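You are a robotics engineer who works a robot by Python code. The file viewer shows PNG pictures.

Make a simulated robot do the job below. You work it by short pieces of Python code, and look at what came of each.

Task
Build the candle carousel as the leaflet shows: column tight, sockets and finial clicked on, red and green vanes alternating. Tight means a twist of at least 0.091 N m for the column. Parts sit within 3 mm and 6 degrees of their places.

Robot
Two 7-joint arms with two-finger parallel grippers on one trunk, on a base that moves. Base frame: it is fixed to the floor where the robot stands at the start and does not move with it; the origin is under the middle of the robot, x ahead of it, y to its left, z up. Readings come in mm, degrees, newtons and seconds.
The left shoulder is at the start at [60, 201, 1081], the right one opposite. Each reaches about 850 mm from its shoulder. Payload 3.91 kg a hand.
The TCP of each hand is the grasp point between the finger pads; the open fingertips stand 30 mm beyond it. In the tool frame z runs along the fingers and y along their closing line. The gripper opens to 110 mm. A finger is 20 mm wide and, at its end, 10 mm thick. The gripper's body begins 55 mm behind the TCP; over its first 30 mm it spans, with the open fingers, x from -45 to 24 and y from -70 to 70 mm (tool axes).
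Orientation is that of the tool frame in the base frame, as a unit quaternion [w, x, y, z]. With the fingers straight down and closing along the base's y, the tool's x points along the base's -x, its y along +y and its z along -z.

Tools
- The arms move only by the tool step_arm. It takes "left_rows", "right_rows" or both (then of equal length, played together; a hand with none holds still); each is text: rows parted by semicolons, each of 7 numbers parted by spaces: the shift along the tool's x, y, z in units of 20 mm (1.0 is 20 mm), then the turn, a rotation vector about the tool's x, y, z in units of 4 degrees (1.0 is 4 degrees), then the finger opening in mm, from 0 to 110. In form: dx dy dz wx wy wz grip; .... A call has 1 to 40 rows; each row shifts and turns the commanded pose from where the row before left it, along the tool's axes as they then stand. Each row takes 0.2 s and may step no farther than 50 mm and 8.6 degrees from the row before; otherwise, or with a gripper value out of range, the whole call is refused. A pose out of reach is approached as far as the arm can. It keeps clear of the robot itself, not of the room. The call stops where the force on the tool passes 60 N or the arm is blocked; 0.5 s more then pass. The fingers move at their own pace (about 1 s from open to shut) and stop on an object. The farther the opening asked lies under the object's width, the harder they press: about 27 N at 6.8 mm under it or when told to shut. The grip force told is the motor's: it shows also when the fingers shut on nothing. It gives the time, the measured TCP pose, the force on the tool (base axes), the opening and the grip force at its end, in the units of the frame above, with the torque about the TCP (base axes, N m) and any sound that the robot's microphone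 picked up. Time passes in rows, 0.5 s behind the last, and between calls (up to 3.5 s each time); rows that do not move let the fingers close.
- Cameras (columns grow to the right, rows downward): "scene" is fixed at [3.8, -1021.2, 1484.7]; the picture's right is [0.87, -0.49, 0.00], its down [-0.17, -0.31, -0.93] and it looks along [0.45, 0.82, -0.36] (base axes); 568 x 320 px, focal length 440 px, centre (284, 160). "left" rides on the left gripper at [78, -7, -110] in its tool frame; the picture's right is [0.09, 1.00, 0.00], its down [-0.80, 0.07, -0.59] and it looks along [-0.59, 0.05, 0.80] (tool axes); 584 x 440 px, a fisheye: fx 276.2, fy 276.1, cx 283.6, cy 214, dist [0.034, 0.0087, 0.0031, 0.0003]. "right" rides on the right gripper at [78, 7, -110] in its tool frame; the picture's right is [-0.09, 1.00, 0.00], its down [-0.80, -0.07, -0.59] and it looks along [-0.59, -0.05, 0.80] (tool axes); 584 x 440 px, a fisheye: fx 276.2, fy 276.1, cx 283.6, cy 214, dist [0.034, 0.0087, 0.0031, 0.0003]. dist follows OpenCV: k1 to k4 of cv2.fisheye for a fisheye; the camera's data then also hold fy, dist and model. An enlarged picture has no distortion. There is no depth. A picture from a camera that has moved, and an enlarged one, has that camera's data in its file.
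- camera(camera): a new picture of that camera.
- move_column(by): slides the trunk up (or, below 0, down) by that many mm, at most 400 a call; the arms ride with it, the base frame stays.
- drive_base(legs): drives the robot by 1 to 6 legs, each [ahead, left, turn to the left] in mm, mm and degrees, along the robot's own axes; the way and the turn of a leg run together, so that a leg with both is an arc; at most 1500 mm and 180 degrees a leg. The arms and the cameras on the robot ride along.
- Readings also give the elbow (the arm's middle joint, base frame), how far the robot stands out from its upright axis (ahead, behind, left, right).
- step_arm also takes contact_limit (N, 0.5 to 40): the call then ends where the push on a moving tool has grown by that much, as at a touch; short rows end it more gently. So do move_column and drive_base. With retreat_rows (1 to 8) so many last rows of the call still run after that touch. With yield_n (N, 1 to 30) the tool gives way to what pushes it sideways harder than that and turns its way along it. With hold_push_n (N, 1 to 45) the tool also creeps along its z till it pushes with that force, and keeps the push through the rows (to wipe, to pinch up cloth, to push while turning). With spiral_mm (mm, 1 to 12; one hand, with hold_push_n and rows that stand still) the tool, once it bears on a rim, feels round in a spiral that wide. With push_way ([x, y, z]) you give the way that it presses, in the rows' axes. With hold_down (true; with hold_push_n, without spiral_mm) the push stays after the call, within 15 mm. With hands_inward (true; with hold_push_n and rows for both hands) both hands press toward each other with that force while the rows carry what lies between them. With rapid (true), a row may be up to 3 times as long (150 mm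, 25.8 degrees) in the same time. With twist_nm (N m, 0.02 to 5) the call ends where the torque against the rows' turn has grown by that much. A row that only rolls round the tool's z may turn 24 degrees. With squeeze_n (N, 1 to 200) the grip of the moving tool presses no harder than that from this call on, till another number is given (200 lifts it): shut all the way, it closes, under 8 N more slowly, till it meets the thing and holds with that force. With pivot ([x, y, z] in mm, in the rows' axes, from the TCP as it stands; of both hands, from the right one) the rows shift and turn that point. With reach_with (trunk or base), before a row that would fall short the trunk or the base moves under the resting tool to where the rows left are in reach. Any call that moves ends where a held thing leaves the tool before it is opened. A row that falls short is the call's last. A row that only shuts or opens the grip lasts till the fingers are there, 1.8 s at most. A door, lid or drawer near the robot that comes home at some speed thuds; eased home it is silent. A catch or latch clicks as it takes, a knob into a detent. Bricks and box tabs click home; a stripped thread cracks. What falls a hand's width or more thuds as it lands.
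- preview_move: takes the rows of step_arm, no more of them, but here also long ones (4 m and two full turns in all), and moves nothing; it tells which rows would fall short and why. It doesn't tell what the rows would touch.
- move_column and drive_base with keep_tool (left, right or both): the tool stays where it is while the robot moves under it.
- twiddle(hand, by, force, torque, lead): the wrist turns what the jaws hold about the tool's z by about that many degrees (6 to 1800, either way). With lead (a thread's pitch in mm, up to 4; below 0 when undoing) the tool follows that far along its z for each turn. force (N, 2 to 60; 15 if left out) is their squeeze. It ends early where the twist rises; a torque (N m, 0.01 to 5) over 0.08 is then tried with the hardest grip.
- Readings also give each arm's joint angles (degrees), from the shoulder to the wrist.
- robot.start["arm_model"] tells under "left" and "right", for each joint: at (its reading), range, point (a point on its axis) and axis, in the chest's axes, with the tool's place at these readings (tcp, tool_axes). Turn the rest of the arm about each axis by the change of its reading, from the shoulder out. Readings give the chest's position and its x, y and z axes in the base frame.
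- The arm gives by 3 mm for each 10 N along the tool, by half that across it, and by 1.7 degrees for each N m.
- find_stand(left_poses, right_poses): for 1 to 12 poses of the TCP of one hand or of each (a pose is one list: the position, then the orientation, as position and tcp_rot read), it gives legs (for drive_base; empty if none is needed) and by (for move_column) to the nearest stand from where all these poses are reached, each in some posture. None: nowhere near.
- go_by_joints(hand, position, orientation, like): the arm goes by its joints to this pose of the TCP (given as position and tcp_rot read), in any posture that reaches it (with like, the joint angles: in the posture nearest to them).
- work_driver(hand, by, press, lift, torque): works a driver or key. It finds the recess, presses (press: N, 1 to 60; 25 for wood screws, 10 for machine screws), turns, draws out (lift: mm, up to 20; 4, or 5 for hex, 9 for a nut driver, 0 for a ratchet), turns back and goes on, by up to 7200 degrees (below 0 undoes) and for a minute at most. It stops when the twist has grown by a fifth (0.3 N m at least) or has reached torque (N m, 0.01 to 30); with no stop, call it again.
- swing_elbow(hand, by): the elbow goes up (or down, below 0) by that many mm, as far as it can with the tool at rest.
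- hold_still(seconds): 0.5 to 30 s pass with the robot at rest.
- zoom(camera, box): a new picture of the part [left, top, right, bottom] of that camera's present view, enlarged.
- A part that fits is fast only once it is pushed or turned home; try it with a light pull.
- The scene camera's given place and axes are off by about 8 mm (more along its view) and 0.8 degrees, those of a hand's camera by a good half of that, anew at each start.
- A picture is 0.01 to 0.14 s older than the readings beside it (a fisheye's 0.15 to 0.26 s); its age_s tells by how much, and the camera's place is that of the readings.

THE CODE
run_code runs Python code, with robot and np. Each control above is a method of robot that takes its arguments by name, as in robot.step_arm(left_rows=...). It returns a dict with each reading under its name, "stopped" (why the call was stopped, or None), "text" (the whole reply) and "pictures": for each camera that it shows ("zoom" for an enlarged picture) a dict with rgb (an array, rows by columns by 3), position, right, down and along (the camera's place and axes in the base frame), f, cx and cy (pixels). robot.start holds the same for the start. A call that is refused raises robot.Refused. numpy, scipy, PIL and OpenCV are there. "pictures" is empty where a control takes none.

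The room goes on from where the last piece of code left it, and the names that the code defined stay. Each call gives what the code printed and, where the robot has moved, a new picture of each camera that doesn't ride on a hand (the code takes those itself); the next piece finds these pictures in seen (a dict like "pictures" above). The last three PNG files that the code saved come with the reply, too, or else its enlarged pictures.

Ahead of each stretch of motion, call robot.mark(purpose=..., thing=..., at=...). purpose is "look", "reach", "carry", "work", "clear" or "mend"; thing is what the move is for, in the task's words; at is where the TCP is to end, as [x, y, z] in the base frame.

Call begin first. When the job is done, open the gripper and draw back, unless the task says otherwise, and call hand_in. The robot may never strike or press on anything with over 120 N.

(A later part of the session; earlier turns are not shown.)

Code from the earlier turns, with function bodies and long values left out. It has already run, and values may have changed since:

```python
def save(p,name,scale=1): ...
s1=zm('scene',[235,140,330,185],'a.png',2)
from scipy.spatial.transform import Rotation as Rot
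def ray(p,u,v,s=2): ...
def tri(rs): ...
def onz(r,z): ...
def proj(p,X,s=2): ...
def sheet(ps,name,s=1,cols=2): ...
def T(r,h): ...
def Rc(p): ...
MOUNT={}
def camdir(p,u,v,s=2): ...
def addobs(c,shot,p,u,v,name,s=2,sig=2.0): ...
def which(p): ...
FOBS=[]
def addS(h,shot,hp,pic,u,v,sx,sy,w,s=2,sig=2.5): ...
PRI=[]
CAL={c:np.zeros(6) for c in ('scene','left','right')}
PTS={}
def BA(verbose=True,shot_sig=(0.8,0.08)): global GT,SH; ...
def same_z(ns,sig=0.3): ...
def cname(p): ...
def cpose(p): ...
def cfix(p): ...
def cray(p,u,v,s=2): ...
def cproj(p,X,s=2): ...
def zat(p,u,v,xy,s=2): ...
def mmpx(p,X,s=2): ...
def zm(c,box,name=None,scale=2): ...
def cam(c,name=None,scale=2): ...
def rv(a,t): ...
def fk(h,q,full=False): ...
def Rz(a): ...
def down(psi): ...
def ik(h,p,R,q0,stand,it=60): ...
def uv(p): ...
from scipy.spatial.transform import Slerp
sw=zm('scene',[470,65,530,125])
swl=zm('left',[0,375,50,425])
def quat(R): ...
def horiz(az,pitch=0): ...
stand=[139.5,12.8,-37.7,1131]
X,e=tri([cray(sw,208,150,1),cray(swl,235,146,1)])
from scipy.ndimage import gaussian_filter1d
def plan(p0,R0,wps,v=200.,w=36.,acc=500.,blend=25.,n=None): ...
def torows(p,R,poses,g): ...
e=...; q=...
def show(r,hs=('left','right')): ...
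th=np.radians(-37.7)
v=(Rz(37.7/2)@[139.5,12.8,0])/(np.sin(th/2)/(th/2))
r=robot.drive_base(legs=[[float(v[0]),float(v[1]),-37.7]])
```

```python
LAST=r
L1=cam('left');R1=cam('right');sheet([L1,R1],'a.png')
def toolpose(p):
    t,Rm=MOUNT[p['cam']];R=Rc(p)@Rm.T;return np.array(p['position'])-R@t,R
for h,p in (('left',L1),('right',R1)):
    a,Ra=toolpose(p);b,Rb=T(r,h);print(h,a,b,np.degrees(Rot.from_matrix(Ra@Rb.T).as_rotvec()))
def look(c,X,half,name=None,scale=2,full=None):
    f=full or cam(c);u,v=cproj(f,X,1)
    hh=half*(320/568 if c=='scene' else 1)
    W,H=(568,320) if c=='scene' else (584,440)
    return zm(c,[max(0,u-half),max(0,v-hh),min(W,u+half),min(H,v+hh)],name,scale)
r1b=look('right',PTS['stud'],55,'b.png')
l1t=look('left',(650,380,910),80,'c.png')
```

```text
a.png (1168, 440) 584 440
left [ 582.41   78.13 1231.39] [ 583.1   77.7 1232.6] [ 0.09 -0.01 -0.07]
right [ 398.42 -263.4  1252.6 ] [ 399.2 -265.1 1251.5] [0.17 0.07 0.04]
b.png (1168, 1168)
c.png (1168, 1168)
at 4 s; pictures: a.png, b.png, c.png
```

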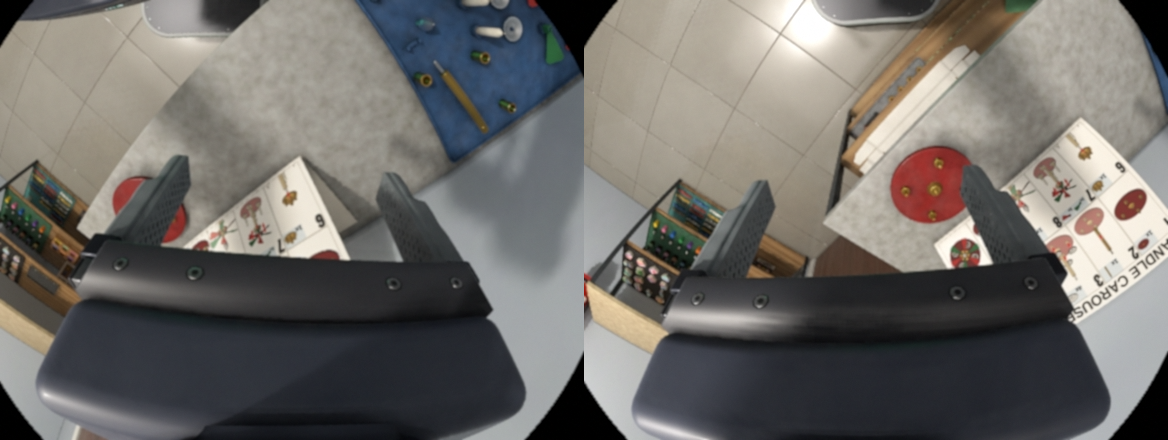

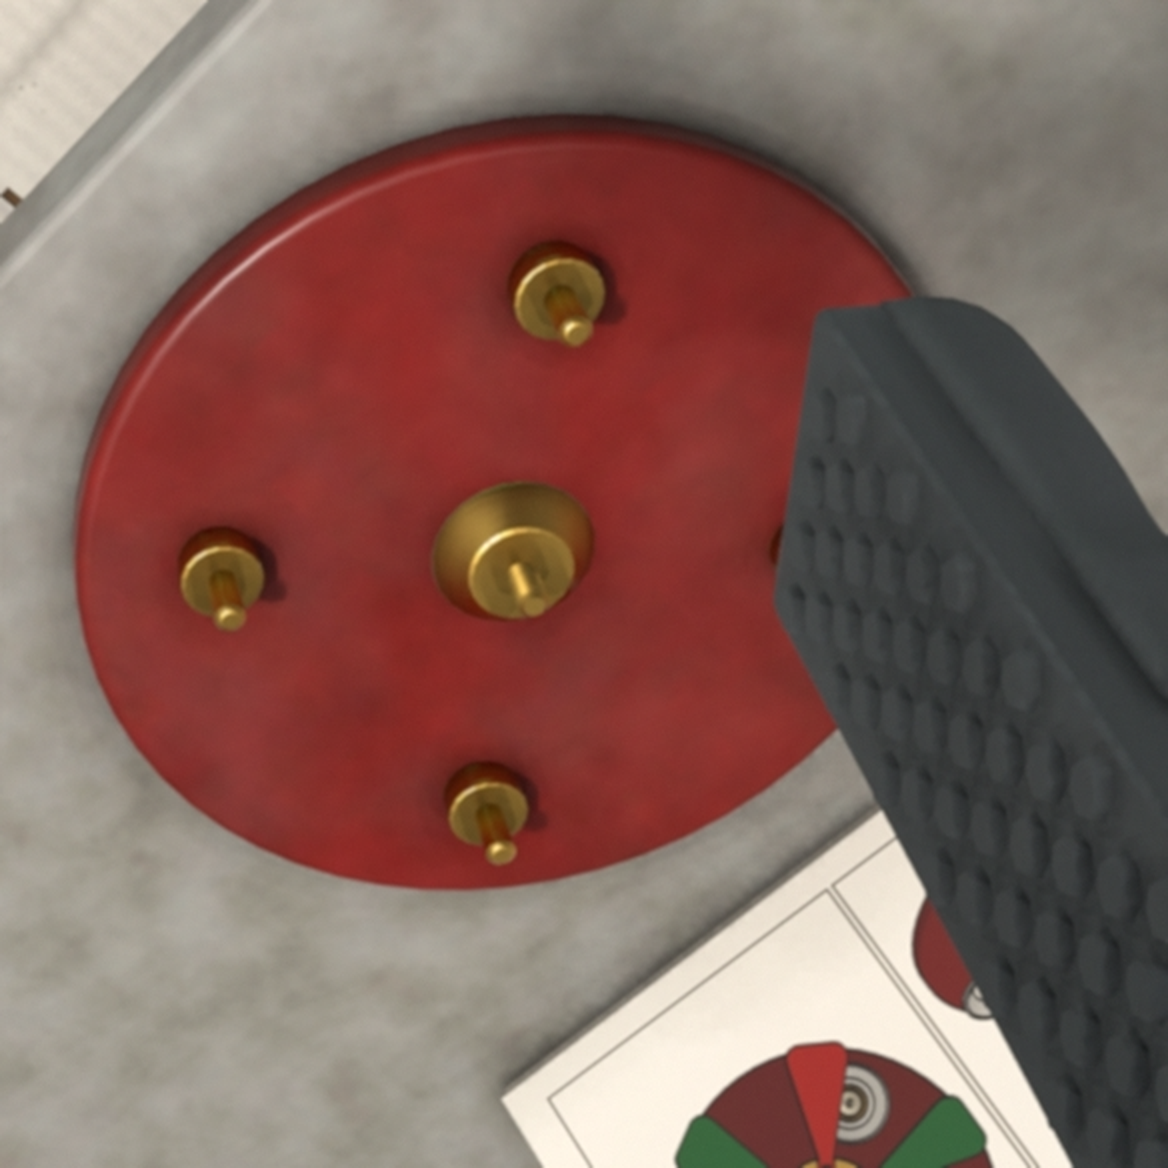

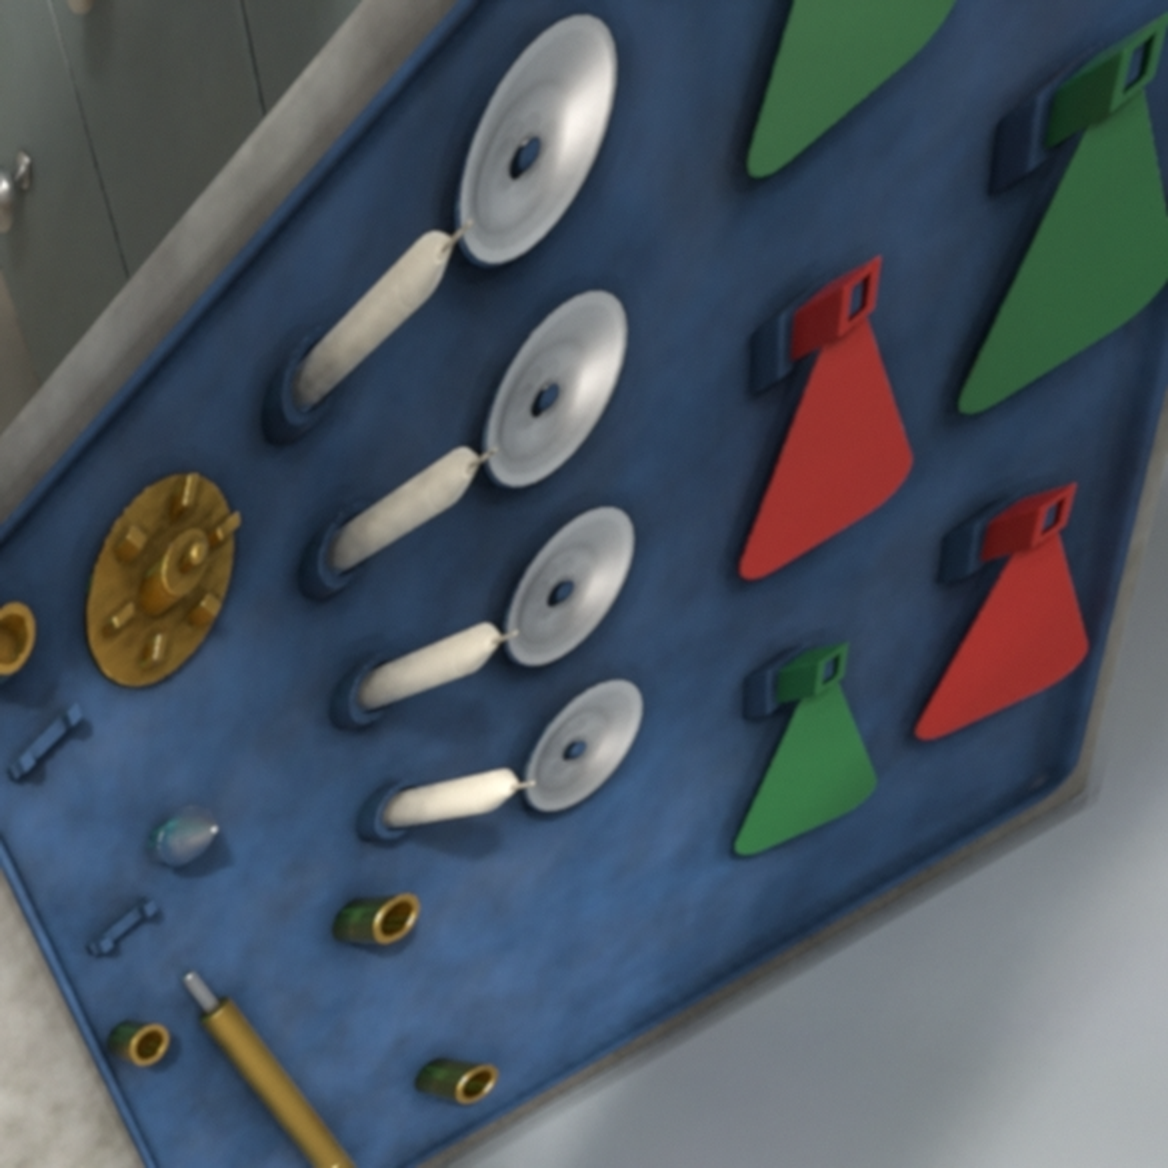

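```python
for k,(u,v) in {'pW':(576,332),'pN':(231,618),'pE':(501,852),'stud':(533,604)}.items(): addobs('right','right1',r1b,u,v,k,2,2.5)
for k,(u,v) in {'c1':(468,226),'c2':(493,453),'c3':(517,635),'c4':(534,784),'d1':(530,151),'d2':(549,396),'d3':(564,591),'d4':(578,748),'hub':(196,551),'finial':(216,829),'sA':(396,919),'sB':(476,1084),'sC':(149,1044),'pin':(191,977),'r2':(858,298),'g2':(1140,66),'r3':(1056,515),'g3':(830,669)}.items(): addobs('left','left1',l1t,u,v,k,2,2.5)
addobs('scene','scene0',s1,512,261,'sC',2,2.5)
PRI[1]=same_z(['sA','sB','sC','sD']);PRI[4]=same_z(['g1','g2','g3','r1','r2','r3'],.5)
BA()
l1c=look('left',(750,345,907),45,'a.png',full=L1)
sg4=zm('scene',[240,95,320,140],'b.png')
fa=zm('scene',[400,192,452,236],'c.png')
```

```text
scene [ -4.    -2.84 -15.78  -0.16  -0.52   0.62] +- [2.7  2.58 5.32 0.12 0.13 0.12]
left [-1.7   0.73  2.81  0.01  0.06 -0.03] +- [0.52 0.62 1.38 0.17 0.16 0.09]
right [ 0.52 -3.79  2.19  0.26  0.35 -0.23] +- [0.51 0.64 1.38 0.17 0.16 0.09]
g [-0.27  1.33 -0.15] cost 16.892464610683135
left0 [ 0.7  -0.32  0.16 -0.02 -0.05 -0.02]
left1 [-0.2   0.47  0.31  0.04  0.01  0.01]
right0 [-0.42 -0.12 -0.67 -0.02  0.04  0.03]
right1 [ 0.04 -0.01  0.09 -0.   -0.01  0.  ]
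c1 [492.93 387.31 977.71] +- [1.2  1.42 1.56]
c2 [544.59 393.96 977.66] +- [1.44 2.14 1.62]
c3 [596.38 401.05 977.57] +- [1.63 2.23 1.63]
c4 [648.17 407.63 977.64] +- [1.87 2.35 1.65]
d1 [484.36 453.01 911.46] +- [1.35 1.77 1.81]
d2 [545.99 460.83 911.43] +- [1.54 1.87 1.82]
d3 [607.41 468.03 911.44] +- [1.82 2.43 1.84]
d4 [669.22 476.4  911.46] +- [2.09 2.56 1.84]
finial [600.64 316.68 942.95] +- [1.77 2.33 2.05]
g1 [465.31 526.52 922.93] +- [1.67 3.63 2.08]
g2 [572.01 602.25 922.9 ] +- [1.97 3.55 2.07]
g3 [693.32 554.59 922.91] +- [2.42 3.42 2.08]
hub [512.51 330.71 934.41] +- [1.27 1.39 1.72]
pE [ 670.69 -334.29  928.59] +- [2.11 1.58 2.38]
pF [ 665.12 -252.38  928.56] +- [2.   1.37 2.34]
pN [ 588.69 -339.65  928.62] +- [1.73 1.49 2.37]
pW [ 583.17 -257.66  928.59] +- [1.66 1.3  2.34]
pin [664.15 311.31 906.82] +- [2.15 2.5  2.31]
r1 [457.48 587.46 922.92] +- [1.72 3.97 2.08]
r2 [579.5  540.33 922.95] +- [1.83 2.4  2.02]
r3 [686.04 618.08 922.92] +- [3.34 5.01 2.09]
sA [687.75 391.41 929.47] +- [2.09 2.32 1.79]
sB [797.01 424.09 929.43] +- [2.69 2.7  1.8 ]
sC [677.17 275.83 929.46] +- [1.96 1.93 1.78]
sD [494.26 264.33 929.44] +- [1.18 1.28 1.74]
stud [ 626.79 -295.98  926.69] +- [1.9  1.43 2.42]
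a.png (1168, 1168)
b.png (1136, 640)
c.png (1136, 640)
at 4 s; pictures: a.png, b.png, c.png
```

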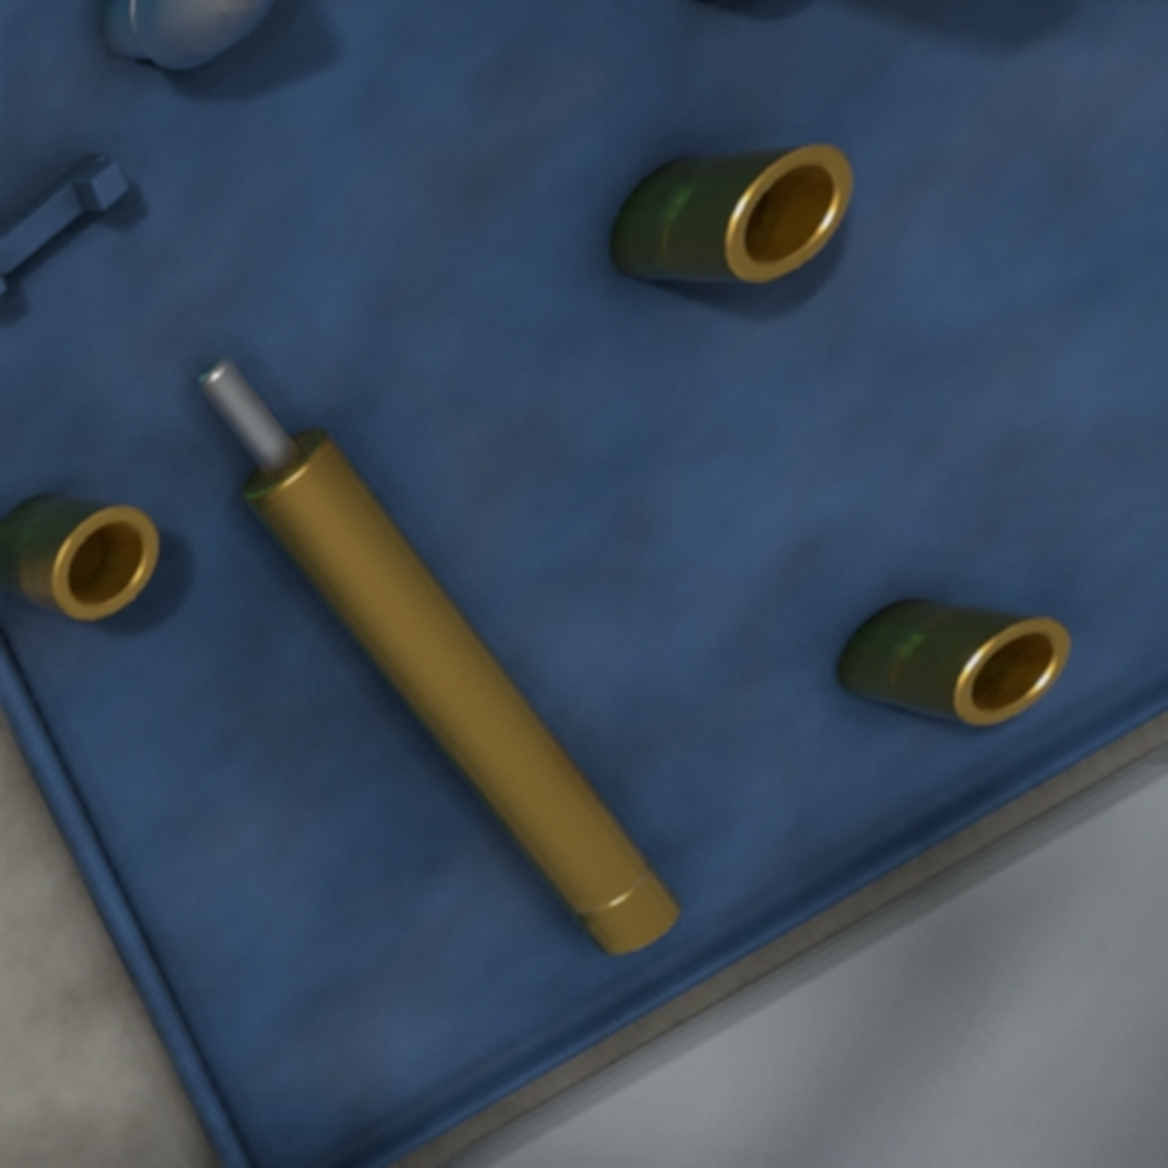

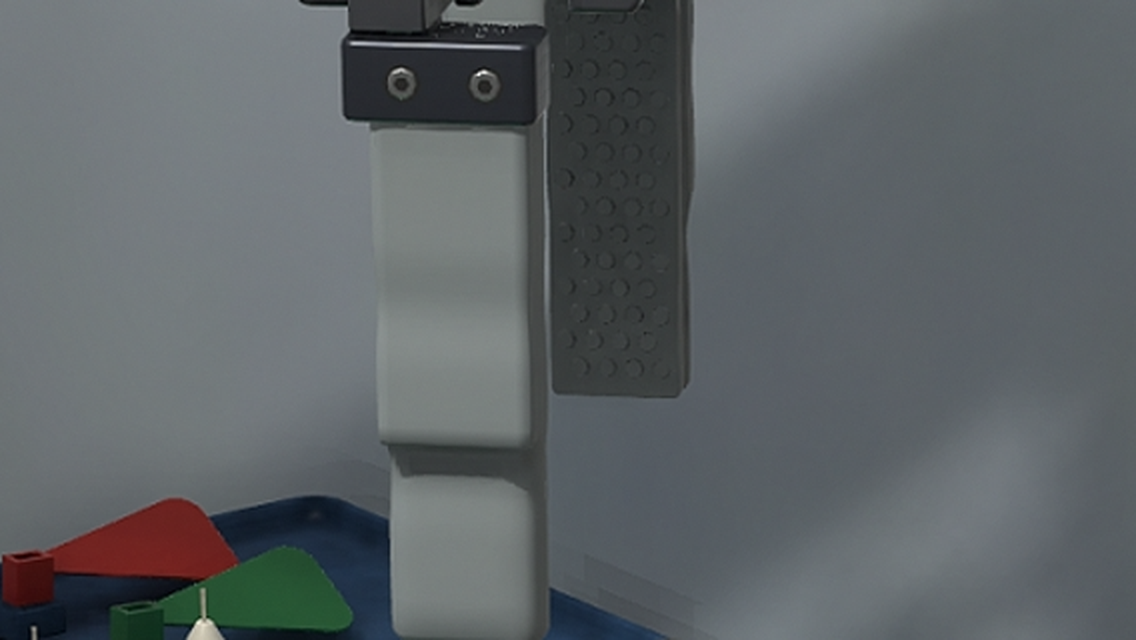

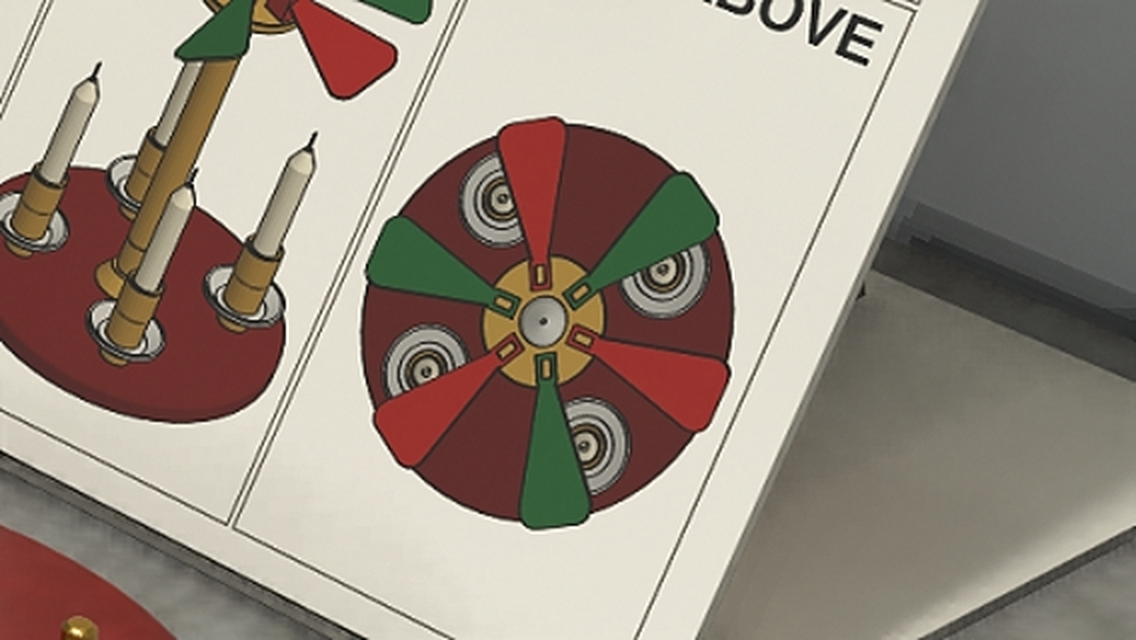

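```python
addS('right','right1',R1,sg4,551,393,1,1,110);addS('right','right1',R1,sg4,681,398,-1,1,110)
BA(False);print(CAL)
zc=PTS['sA'][2]-30+7
A_,B_,C_=[onz(cray(l1c,*a),zc) for a in ((213,369),(285,466),(641,924))]
print(A_,B_,C_,np.linalg.norm(A_-B_),np.linalg.norm(B_-C_),np.degrees(np.arctan2(*(A_-C_)[[1,0]])))
CMD={};GR={'left':110.,'right':110.};LOG=[]
def sync(h,r=None):
    r=r or LAST;a,Ra=toolpose(cam(h));b,Rb=T(r,h);CMD[h]=((a+b)/2,Ra);return CMD[h]
for h in ('left','right'): sync(h)
def yaw(R): return np.degrees(np.arctan2(R[1,0],R[0,0]))%360
def brief(r,hs):
    print('t',r['time'],'stopped:',r['stopped'])
    for h in hs:
        p,R=T(r,h)
        print(h,'read',p,'-cmd',p-CMD[h][0],'rot',np.degrees(Rot.from_matrix(R@CMD[h][1].T).as_rotvec()),'F',r[h+'_contact_force'],'Tq',r[h+'_wrist_torque'],'w',r[h+'_grip_width'],'gf',r[h+'_gripper_force'],'q',r[h+'_joint angles'],'el',r[h+'_elbow'])
    known=('time','left_','right_','trunk travel','robot x','stands out','chest')
    ex=[l for l in r['text'].split('\n') if not l.startswith(known)]
    if ex: print('>>',' | '.join(ex))
def run(poses,grips=None,dry=False,**kw):
    """poses: {hand:[(p,R),...]}"""
    global LAST
    grips=grips or {};n=max(len(v) for v in poses.values());args={};G={}
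    for h,ps in poses.items():
        ps=list(ps)+[ps[-1]]*(n-len(ps));g=grips.get(h,GR[h])
        if np.ndim(g): g=list(g)+[g[-1]]*(n-len(g))
        G[h]=np.broadcast_to(g,n);args[h+'_rows']=torows(*CMD[h],ps,G[h])
    if dry:
        print(n,'rows:',robot.preview_move(**args)['text']);return
    r=robot.step_arm(**args,**kw);LAST=r
    for h,ps in poses.items(): CMD[h]=ps[-1];GR[h]=float(G[h][-1])
    brief(r,list(poses))
    soft=any(k in kw for k in ('hold_push_n','yield_n','spiral_mm'))
    for h in poses:
        a,Ra=toolpose(cam(h));LOG.append((h,CMD[h],T(r,h),(a,Ra)))
        print('  cam-cmd',a-CMD[h][0],np.degrees(Rot.from_matrix(Ra@CMD[h][1].T).as_rotvec()))
        if r['stopped'] or soft: print('  resync',sync(h,r)[0])
    return r
def mv(h,wps,g=None,dry=False,v=200.,w=36.,blend=25.,acc=500.,tail=0,**kw):
    ps=plan(*CMD[h],wps,v=v,w=w,blend=blend,acc=acc);ps+= [ps[-1]]*tail
    if callable(g): g=[g(i,len(ps),p) for i,p in enumerate(ps)]
    return run({h:ps},{h:g} if g is not None else None,dry=dry,**kw)
dcol=(A_-C_)/np.linalg.norm(A_-C_);psi_c=np.degrees(np.arctan2(dcol[1],dcol[0]))%360
gcol=C_+dcol*70
print(gcol,psi_c)
mv('left',[((gcol[0]-15,gcol[1]-25,1040),down(psi_c)),((gcol[0],gcol[1],975),None)],g=40,dry=True,blend=50)
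```

```text
{'scene': array([ -4.69,  -4.44, -14.97,  -0.2 ,  -0.5 ,   0.59]), 'left': array([-1.5 ,  0.75,  2.45,  0.  , -0.  , -0.04]), 'right': array([ 0.63, -4.  ,  1.87,  0.18,  0.31, -0.25])}
[663.12 309.24 907.05] [688.05 317.84 907.05] [828.27 368.64 907.05] 26.374575944226976 149.1327965622723 -160.21789740274502
[762.4  344.94 907.05] 199.78210259725498
13 rows: every row is in reach
at 4 s; pictures: scene
```

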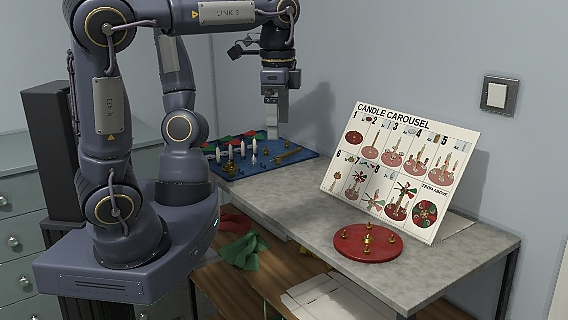

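```python
robot.mark(purpose='reach',thing='column',at=[762,345,932])
r=mv('left',[((gcol[0]-15,gcol[1]-25,1040),down(psi_c)),((gcol[0],gcol[1],975),None)],g=40,blend=50)
L2=cam('left','a.png');l2c=look('left',gcol-dcol*-10,130,'b.png',full=L2)
sg5=look('scene',gcol+[0,0,100],90,'c.png')
```

```text
t 7.4 stopped: None
left read [760.2 345.3 974.1] -cmd [-2.2   0.36 -0.9 ] rot [-0.23 -0.04  0.03] F [0.1, 0.3, 0.5] Tq [0.02, 0.01, 0.01] w 40.0 gf 0.1 q [43.8, 30.1, -26.7, 80.5, 6.3, 53.7, -10.1] el [539.7, 221.8, 1365.9]
>> left joints allow a turn about the tool's z of: [180.0, -210.0]
  cam-cmd [-2.58  0.63 -1.29] [-0.12 -0.06 -0.14]
a.png (1168, 880)
b.png (1168, 1168)
c.png (1136, 640)
at 7 s; pictures: scene, a.png, b.png, c.png
```

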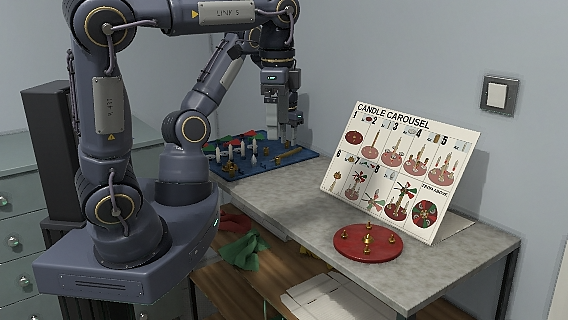

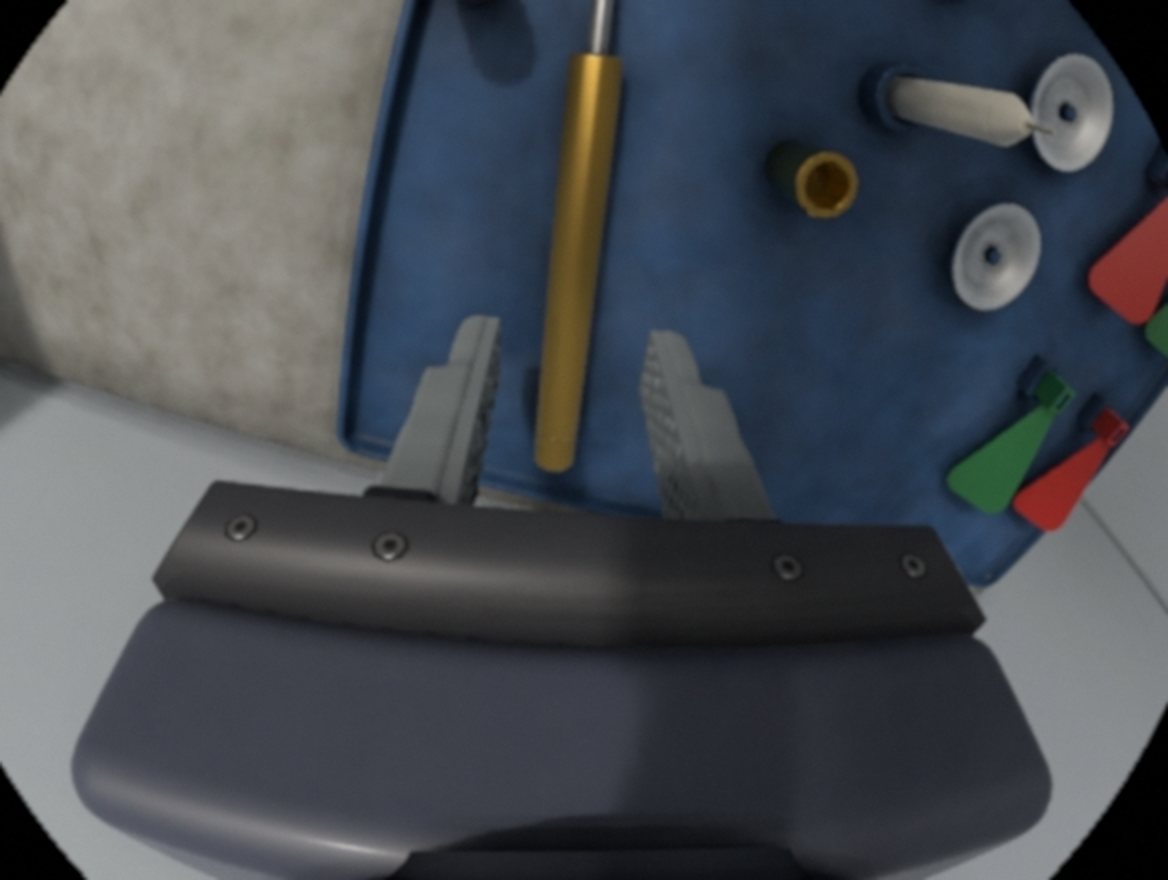

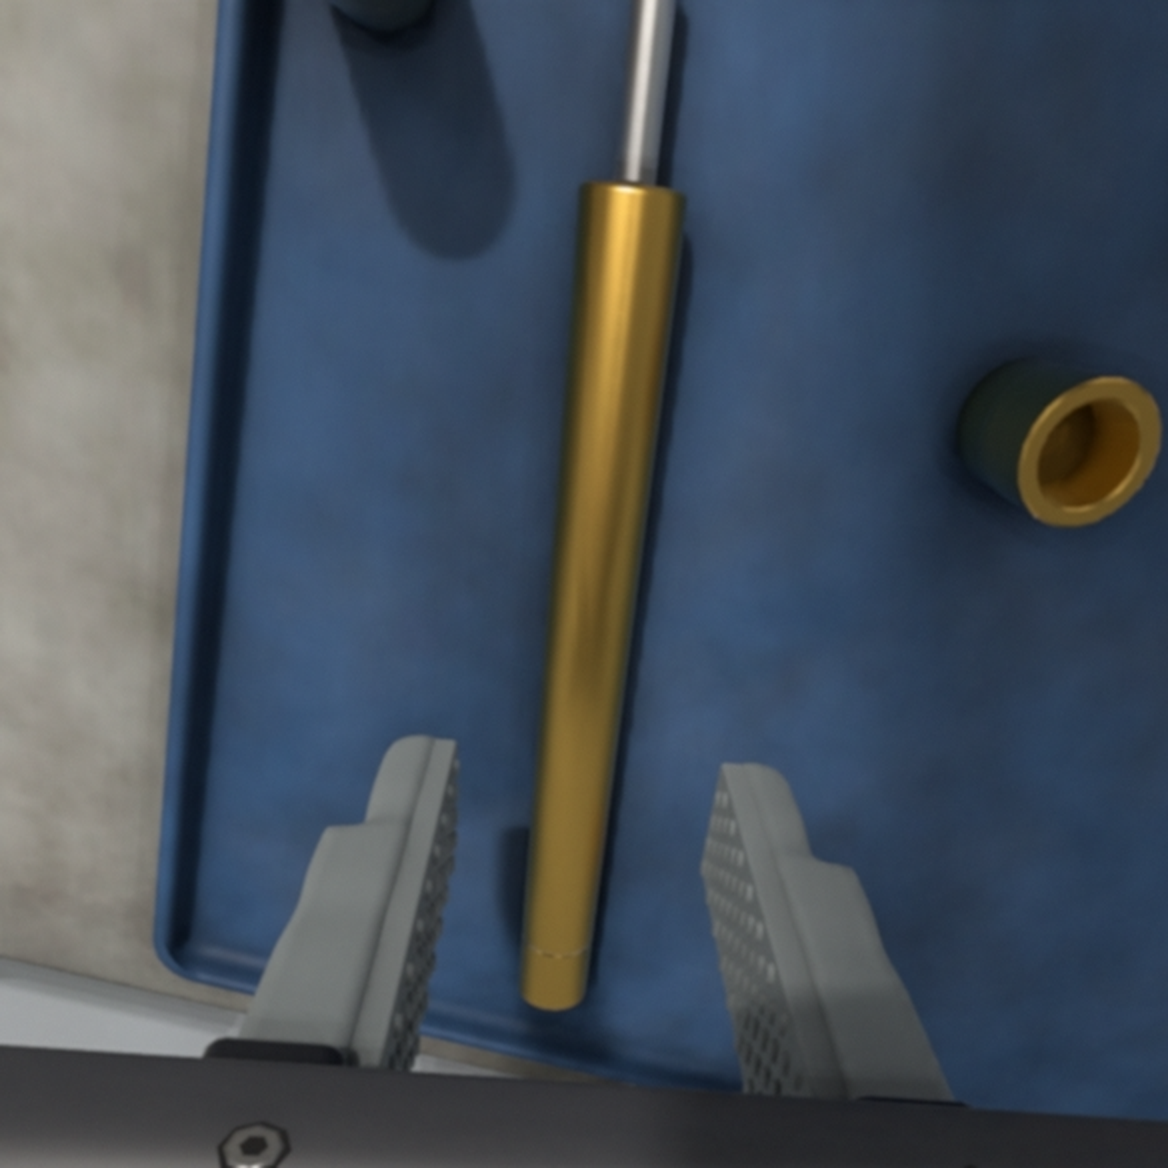

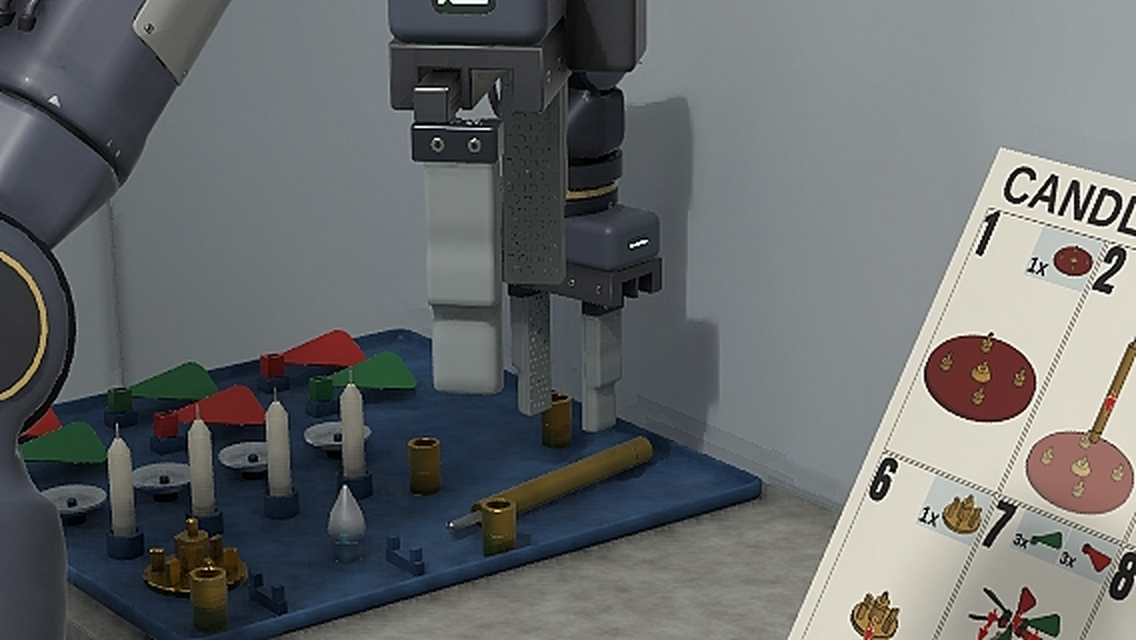

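```python
l2d=zm('left',[440,20,584,250],'a.png')
sg6=look('scene',gcol+[0,0,35],35,'b.png')
```

```text
a.png (1168, 1168)
b.png (1136, 640)
at 7 s; pictures: a.png, b.png
```

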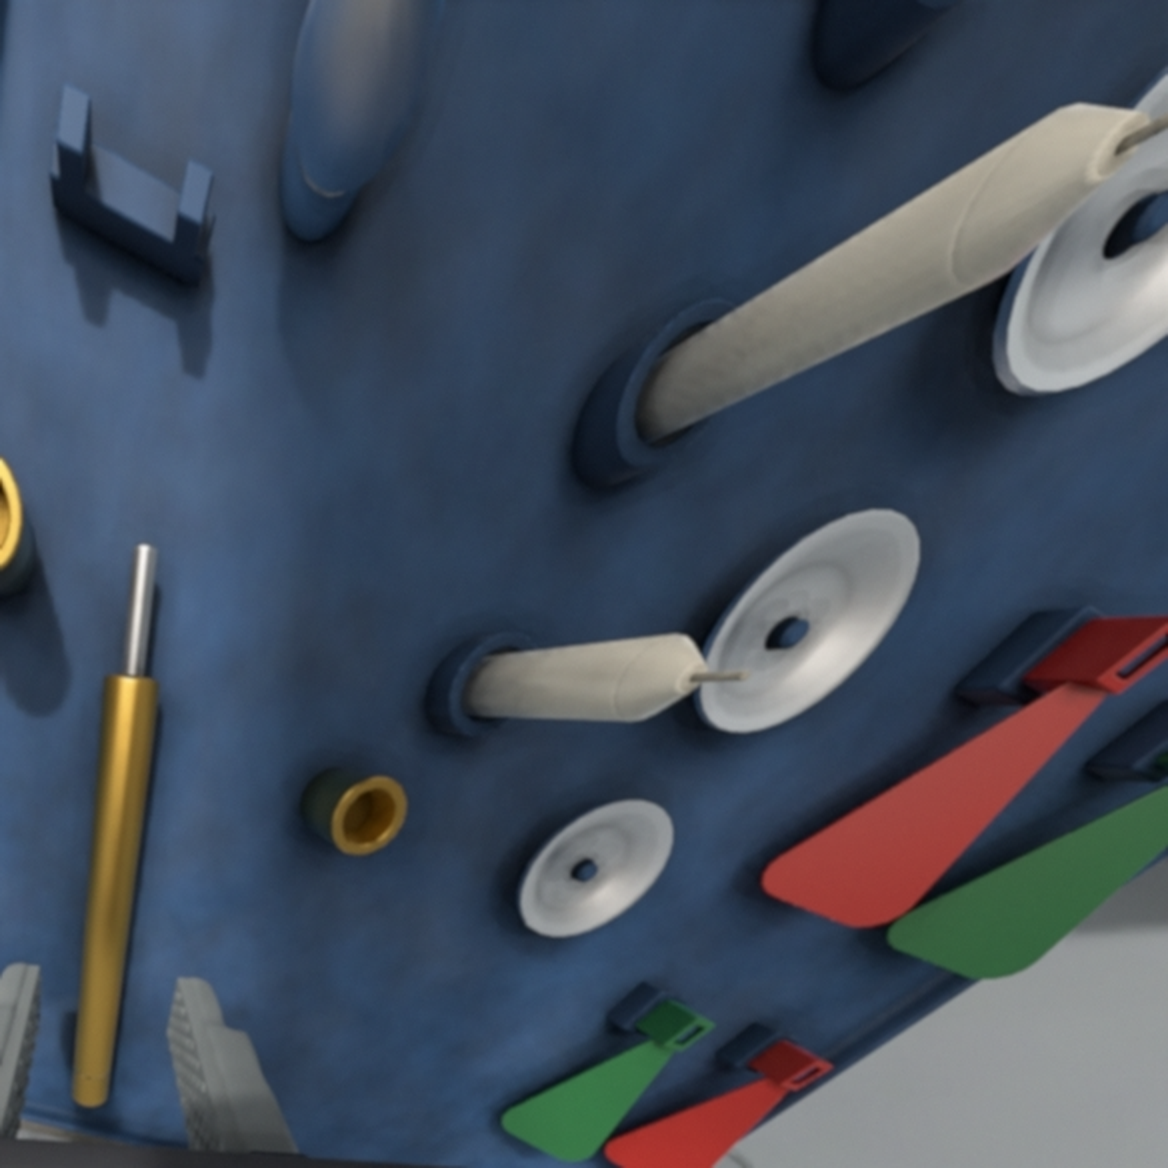

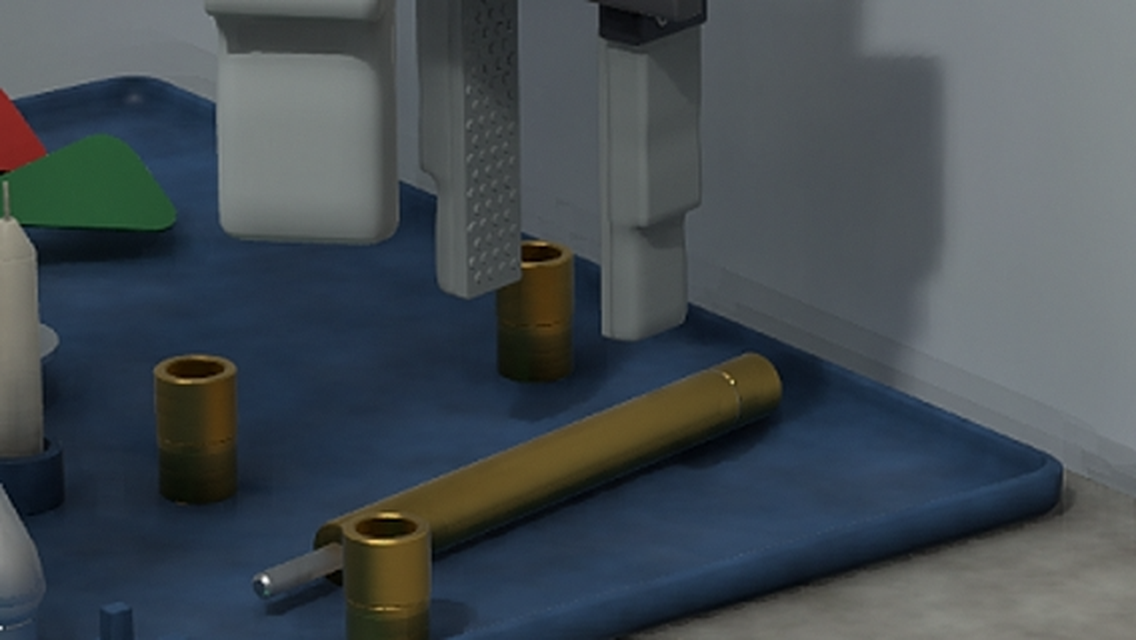

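```python
addobs('left','left2',l2c,1089,450,'sA',2,2.5)
for k,(u,v) in {'c4':(745,676),'d3':(795,630),'d4':(589,871),'g3':(691,1032),'r3':(807,1073),'pin':(147,545)}.items(): addobs('left','left2',l2d,u,v,k,2,2.5)
for (u,v),sx,sy in (((457,740),1,-1),((722,765),1,1),((700,868),-1,1)): FOBS.append(('left',camdir(l2c,u,v,2),sx,sy,40.,1.5/l2c['f']))
addS('left','left2',L2,sg6,468,299,1,1,40);addS('left','left2',L2,sg6,522,278,-1,1,40);addS('left','left2',L2,sg6,602,336,1,-1,40)
BA()
zc=PTS['sA'][2]-30+7
tp,tR=toolpose(L2)
for a in ((632,187),(555,993)):
    X=onz(cray(l2c,*a),zc);print(X,tR.T@(X-tp))
print('dia',np.linalg.norm(onz(cray(l2c,581,195),zc)-onz(cray(l2c,683,200),zc)))
```

```text
scene [ -4.34  -6.26 -13.78  -0.31  -0.53   0.7 ] +- [1.83 1.88 3.15 0.08 0.08 0.1 ]
left [-1.22  0.82  4.56  0.12 -0.09 -0.09] +- [0.39 0.57 0.81 0.14 0.12 0.08]
right [ 0.48 -3.83  3.75  0.31  0.37 -0.27] +- [0.4  0.59 0.85 0.14 0.12 0.09]
g [-0.32  0.74 -0.17] cost 23.57612085700561
left0 [ 0.74 -0.46  0.21 -0.01 -0.05 -0.04]
left1 [-0.72  0.59  0.33  0.05  0.05  0.03]
left2 [ 0.59 -0.01 -0.01 -0.01 -0.03  0.  ]
right0 [-0.75 -0.11 -0.05 -0.05  0.06  0.03]
right1 [ 0.18 -0.01 -0.64  0.01 -0.03  0.01]
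c1 [492.14 386.17 977.62] +- [0.86 1.14 1.11]
c2 [543.6  392.45 977.59] +- [1.05 1.84 1.17]
c3 [595.14 399.28 977.49] +- [1.14 1.89 1.17]
c4 [646.58 405.62 977.59] +- [0.92 1.13 1.12]
d1 [483.46 451.48 911.44] +- [0.94 1.33 1.18]
d2 [544.83 459.1  911.4 ] +- [1.01 1.38 1.18]
d3 [606.04 466.17 911.4 ] +- [1.02 1.4  1.18]
d4 [667.5  474.3  911.42] +- [1.1  1.5  1.19]
finial [599.4  315.31 942.98] +- [1.32 2.13 1.62]
g1 [464.53 525.14 922.77] +- [1.33 3.14 1.47]
g2 [570.74 599.85 922.72] +- [1.43 2.95 1.46]
g3 [691.46 551.95 922.74] +- [1.33 2.28 1.43]
hub [511.62 329.74 934.42] +- [0.89 1.18 1.26]
pE [ 669.42 -333.64  929.14] +- [1.26 1.15 1.39]
pF [ 663.98 -251.79  929.08] +- [1.17 0.99 1.37]
pN [ 587.76 -338.92  929.22] +- [1.1  1.1  1.38]
pW [ 582.18 -257.35  929.19] +- [1.03 1.01 1.36]
pin [661.68 309.13 907.44] +- [1.   1.04 1.31]
r1 [456.68 585.79 922.75] +- [1.39 3.41 1.48]
r2 [578.17 538.11 922.78] +- [1.23 1.81 1.4 ]
r3 [683.86 614.01 922.75] +- [1.74 3.41 1.48]
sA [685.45 389.27 929.57] +- [0.9  0.92 1.13]
sB [794.52 421.28 929.49] +- [1.7  2.13 1.15]
sC [675.56 274.33 929.52] +- [1.28 1.66 1.14]
sD [493.48 263.69 929.51] +- [0.83 1.07 1.11]
stud [ 625.63 -295.5   927.31] +- [1.16 1.07 1.46]
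big ('right', 'tip', -1, 1, 110.0) [-0.08 -2.38]
[684.57 317.6  906.57] [80.3  -0.88 67.12]
[826.41 369.04 906.57] [-70.58  -0.13  67.16]
dia 14.728343059724383
at 7 s; pictures: none, as the robot has not moved
```

```python
p,R=CMD['left']
pg=p+R@np.array([0,-0.5,42.2]);Rg=down(psi_c+0.25)
ps=plan(p,R,[(pg,Rg)],v=100,acc=300)
r=run({'left':ps+[ps[-1]]*2},{'left':[28]*(len(ps)+1)+[0]})
L3=cam('left','a.png')
```

```text
t 9.2 stopped: None
left read [761.3 346.4 932.4] -cmd [-1.27  1.93 -0.4 ] rot [-0.34 -0.06  0.12] F [-0.1, 0.1, 0.5] Tq [0.0, -0.01, 0.01] w 15.0 gf 27.1 q [45.8, 34.6, -25.6, 81.1, 8.1, 48.8, -10.8] el [555.7, 226.0, 1345.6]
>> left joints allow a turn about the tool's z of: [190.0, -210.0]
  cam-cmd [-1.48  1.86 -0.91] [-0.11  0.03  0.05]
a.png (1168, 880)
at 9 s; pictures: scene, a.png
```

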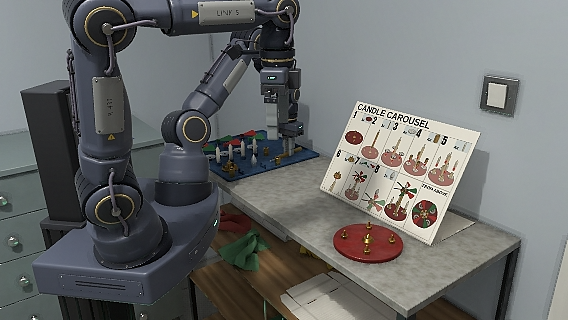

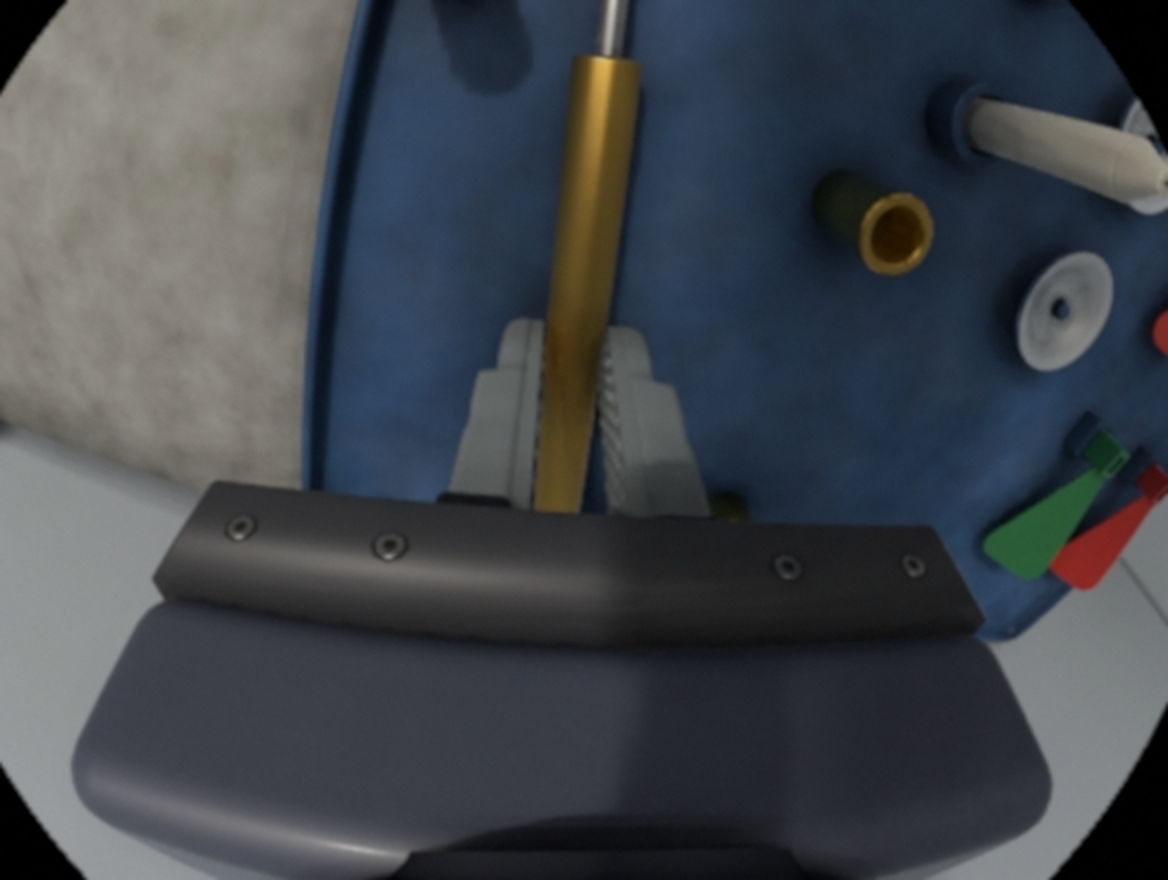

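```python
l3a=look('left',PTS['sA'],40,full=L3);l3d=look('left',PTS['d4'],40,full=L3)
sheet([l3a,l3d],'a.png')
print(cproj(l3a,PTS['sA'],1),cproj(l3d,PTS['d4'],1),mmpx(l3a,PTS['sA'],1))
st=PTS['stud']
Rh=horiz(-90)
colT=np.array([0,0,25.0])  # column axis in left tool
pH=np.array([st[0],st[1],927.3+20+71])-Rh@colT
print(pH)
p,R=CMD['left']
psL=plan(p,R,[(p+[0,0,60],None),((700,270,1075),R),((630,-100,1085),Rh),((pH[0],pH[1]+40,1040),None),(pH,None)],blend=60)
psR=plan(*CMD['right'],[((st[0]-25,st[1],1185),down(180))],n=len(psL))
run({'left':psL,'right':psR},{'left':0,'right':36},dry=True)
for p_,R_ in psL[::2]: print(p_.round(0),(p_+R_@[-71,0,25]).round(0),(p_+R_@[106,0,25]).round(0))
```

```text
a.png (1168, 584) 584 584
[249.64 325.46] [236.74 321.48] 0.08713264964105533
[ 625.63 -270.5  1018.3 ]
27 rows: every row is in reach
[762. 344. 942.] [829. 369. 917.] [663. 308. 917.]
[ 751.  331. 1002.] [818. 356. 977.] [652. 295. 977.]
[ 716.  288. 1053.] [ 783.  313. 1028.] [ 617.  252. 1029.]
[ 695.  241. 1075.] [ 758.  267. 1043.] [ 597.  196. 1062.]
[ 686.  194. 1077.] [ 740.  220. 1033.] [ 594.  136. 1084.]
[ 677.  146. 1078.] [ 722.  170. 1023.] [ 594.   81. 1107.]
[ 667.   98. 1080.] [ 703.  117. 1016.] [ 598.   30. 1130.]
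[ 658.   50. 1081.] [ 684.   61. 1011.] [ 605.  -15. 1150.]
[ 649.    3. 1082.] [ 666.    3. 1009.] [ 613.  -54. 1168.]
[ 640.  -45. 1084.] [ 648.  -56. 1009.] [ 621.  -89. 1181.]
[ 632.  -95. 1082.] [ 633. -117. 1010.] [ 628. -125. 1187.]
[ 628. -163. 1063.] [ 628. -188.  992.] [ 628. -188. 1169.]
[ 626. -236. 1035.] [ 626. -261.  964.] [ 626. -261. 1141.]
[ 626. -270. 1018.] [ 626. -295.  947.] [ 626. -295. 1124.]
at 9 s; pictures: scene, a.png
```

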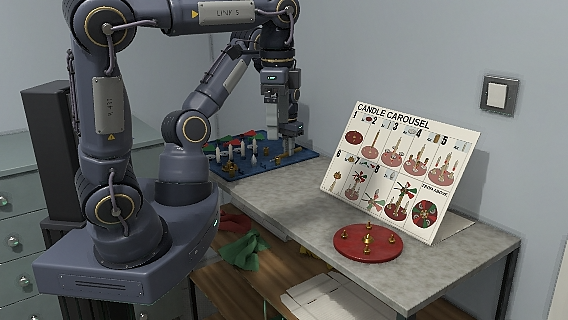

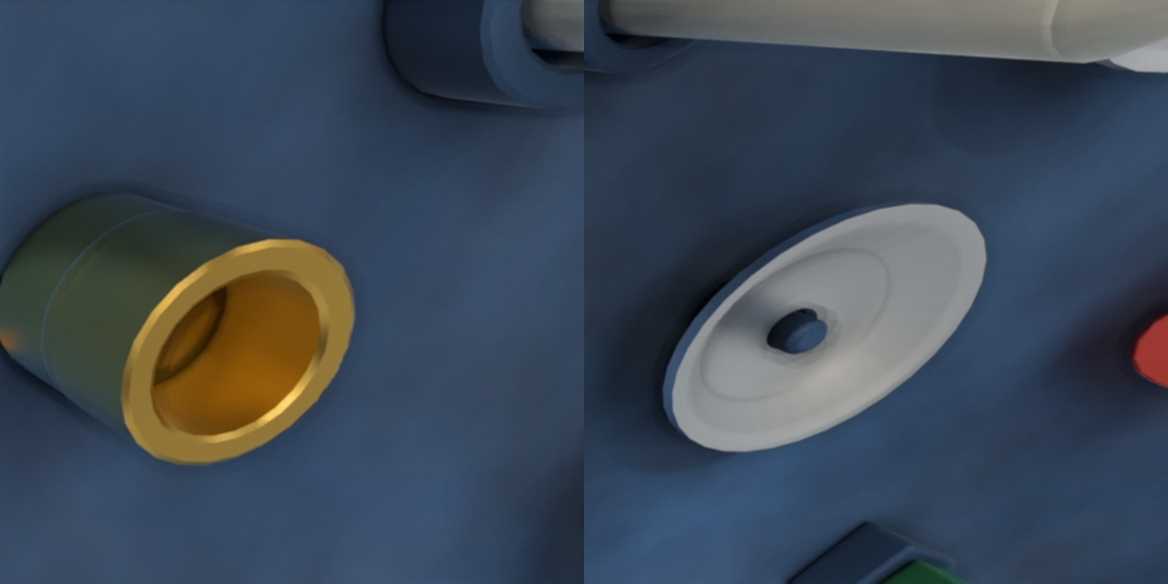

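```python
def with_tool(p,tp,tR):
    t,Rm=MOUNT[p['cam']];R=tR@Rm;q=dict(p);q.update(position=tp+tR@t,right=R[:,0],down=R[:,1],along=R[:,2]);return q
tp2,tR2=toolpose(L2);tp2=tp2+SH['left2'][:3]
c2,c3=LOG[0][1],LOG[1][1]
tp3=tp2+c3[0]-c2[0];tR3=c3[1]@c2[1].T@tR2
print(cproj(with_tool(l3a,tp3,tR3),PTS['sA'],1),cproj(with_tool(l3d,tp3,tR3),PTS['d4'],1))
addobs('left','left3',l3a,238,351,'sA',1,2.5);addobs('left','left3',l3d,224,336,'d4',1,2.5)
BA(False,shot_sig=(1.1,0.08));print(CAL,SH)
for l,s in zip(LOG,('left2','left3')): print(l[3][0]+SH[s][:3]-l[1][0])
```

```text
[258.01 336.21] [243.2  325.49]
big ('right', 'tip', -1, 1, 110.0) [-0.09 -2.27]
{'scene': array([ -5.16,  -5.2 , -14.94,  -0.26,  -0.48,   0.66]), 'left': array([-1.3 ,  0.57,  4.49,  0.03, -0.06, -0.06]), 'right': array([ 0.47, -3.98,  3.74,  0.24,  0.37, -0.25])} {'left0': array([ 0.93, -0.68,  0.19, -0.01, -0.03, -0.04]), 'left1': array([-0.79,  0.89,  0.67,  0.05,  0.03,  0.01]), 'left2': array([ 1.61,  0.26,  0.08, -0.01, -0.03, -0.  ]), 'left3': array([-0.81, -0.26, -0.06, -0.  ,  0.01,  0.01]), 'right0': array([-0.81, -0.25, -0.22, -0.04,  0.04,  0.02]), 'right1': array([ 0.27,  0.02, -0.89,  0.01, -0.02,  0.01])}
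[-0.96  0.89 -1.21]
[-2.29  1.61 -0.97]
at 9 s; pictures: none, as the robot has not moved
```

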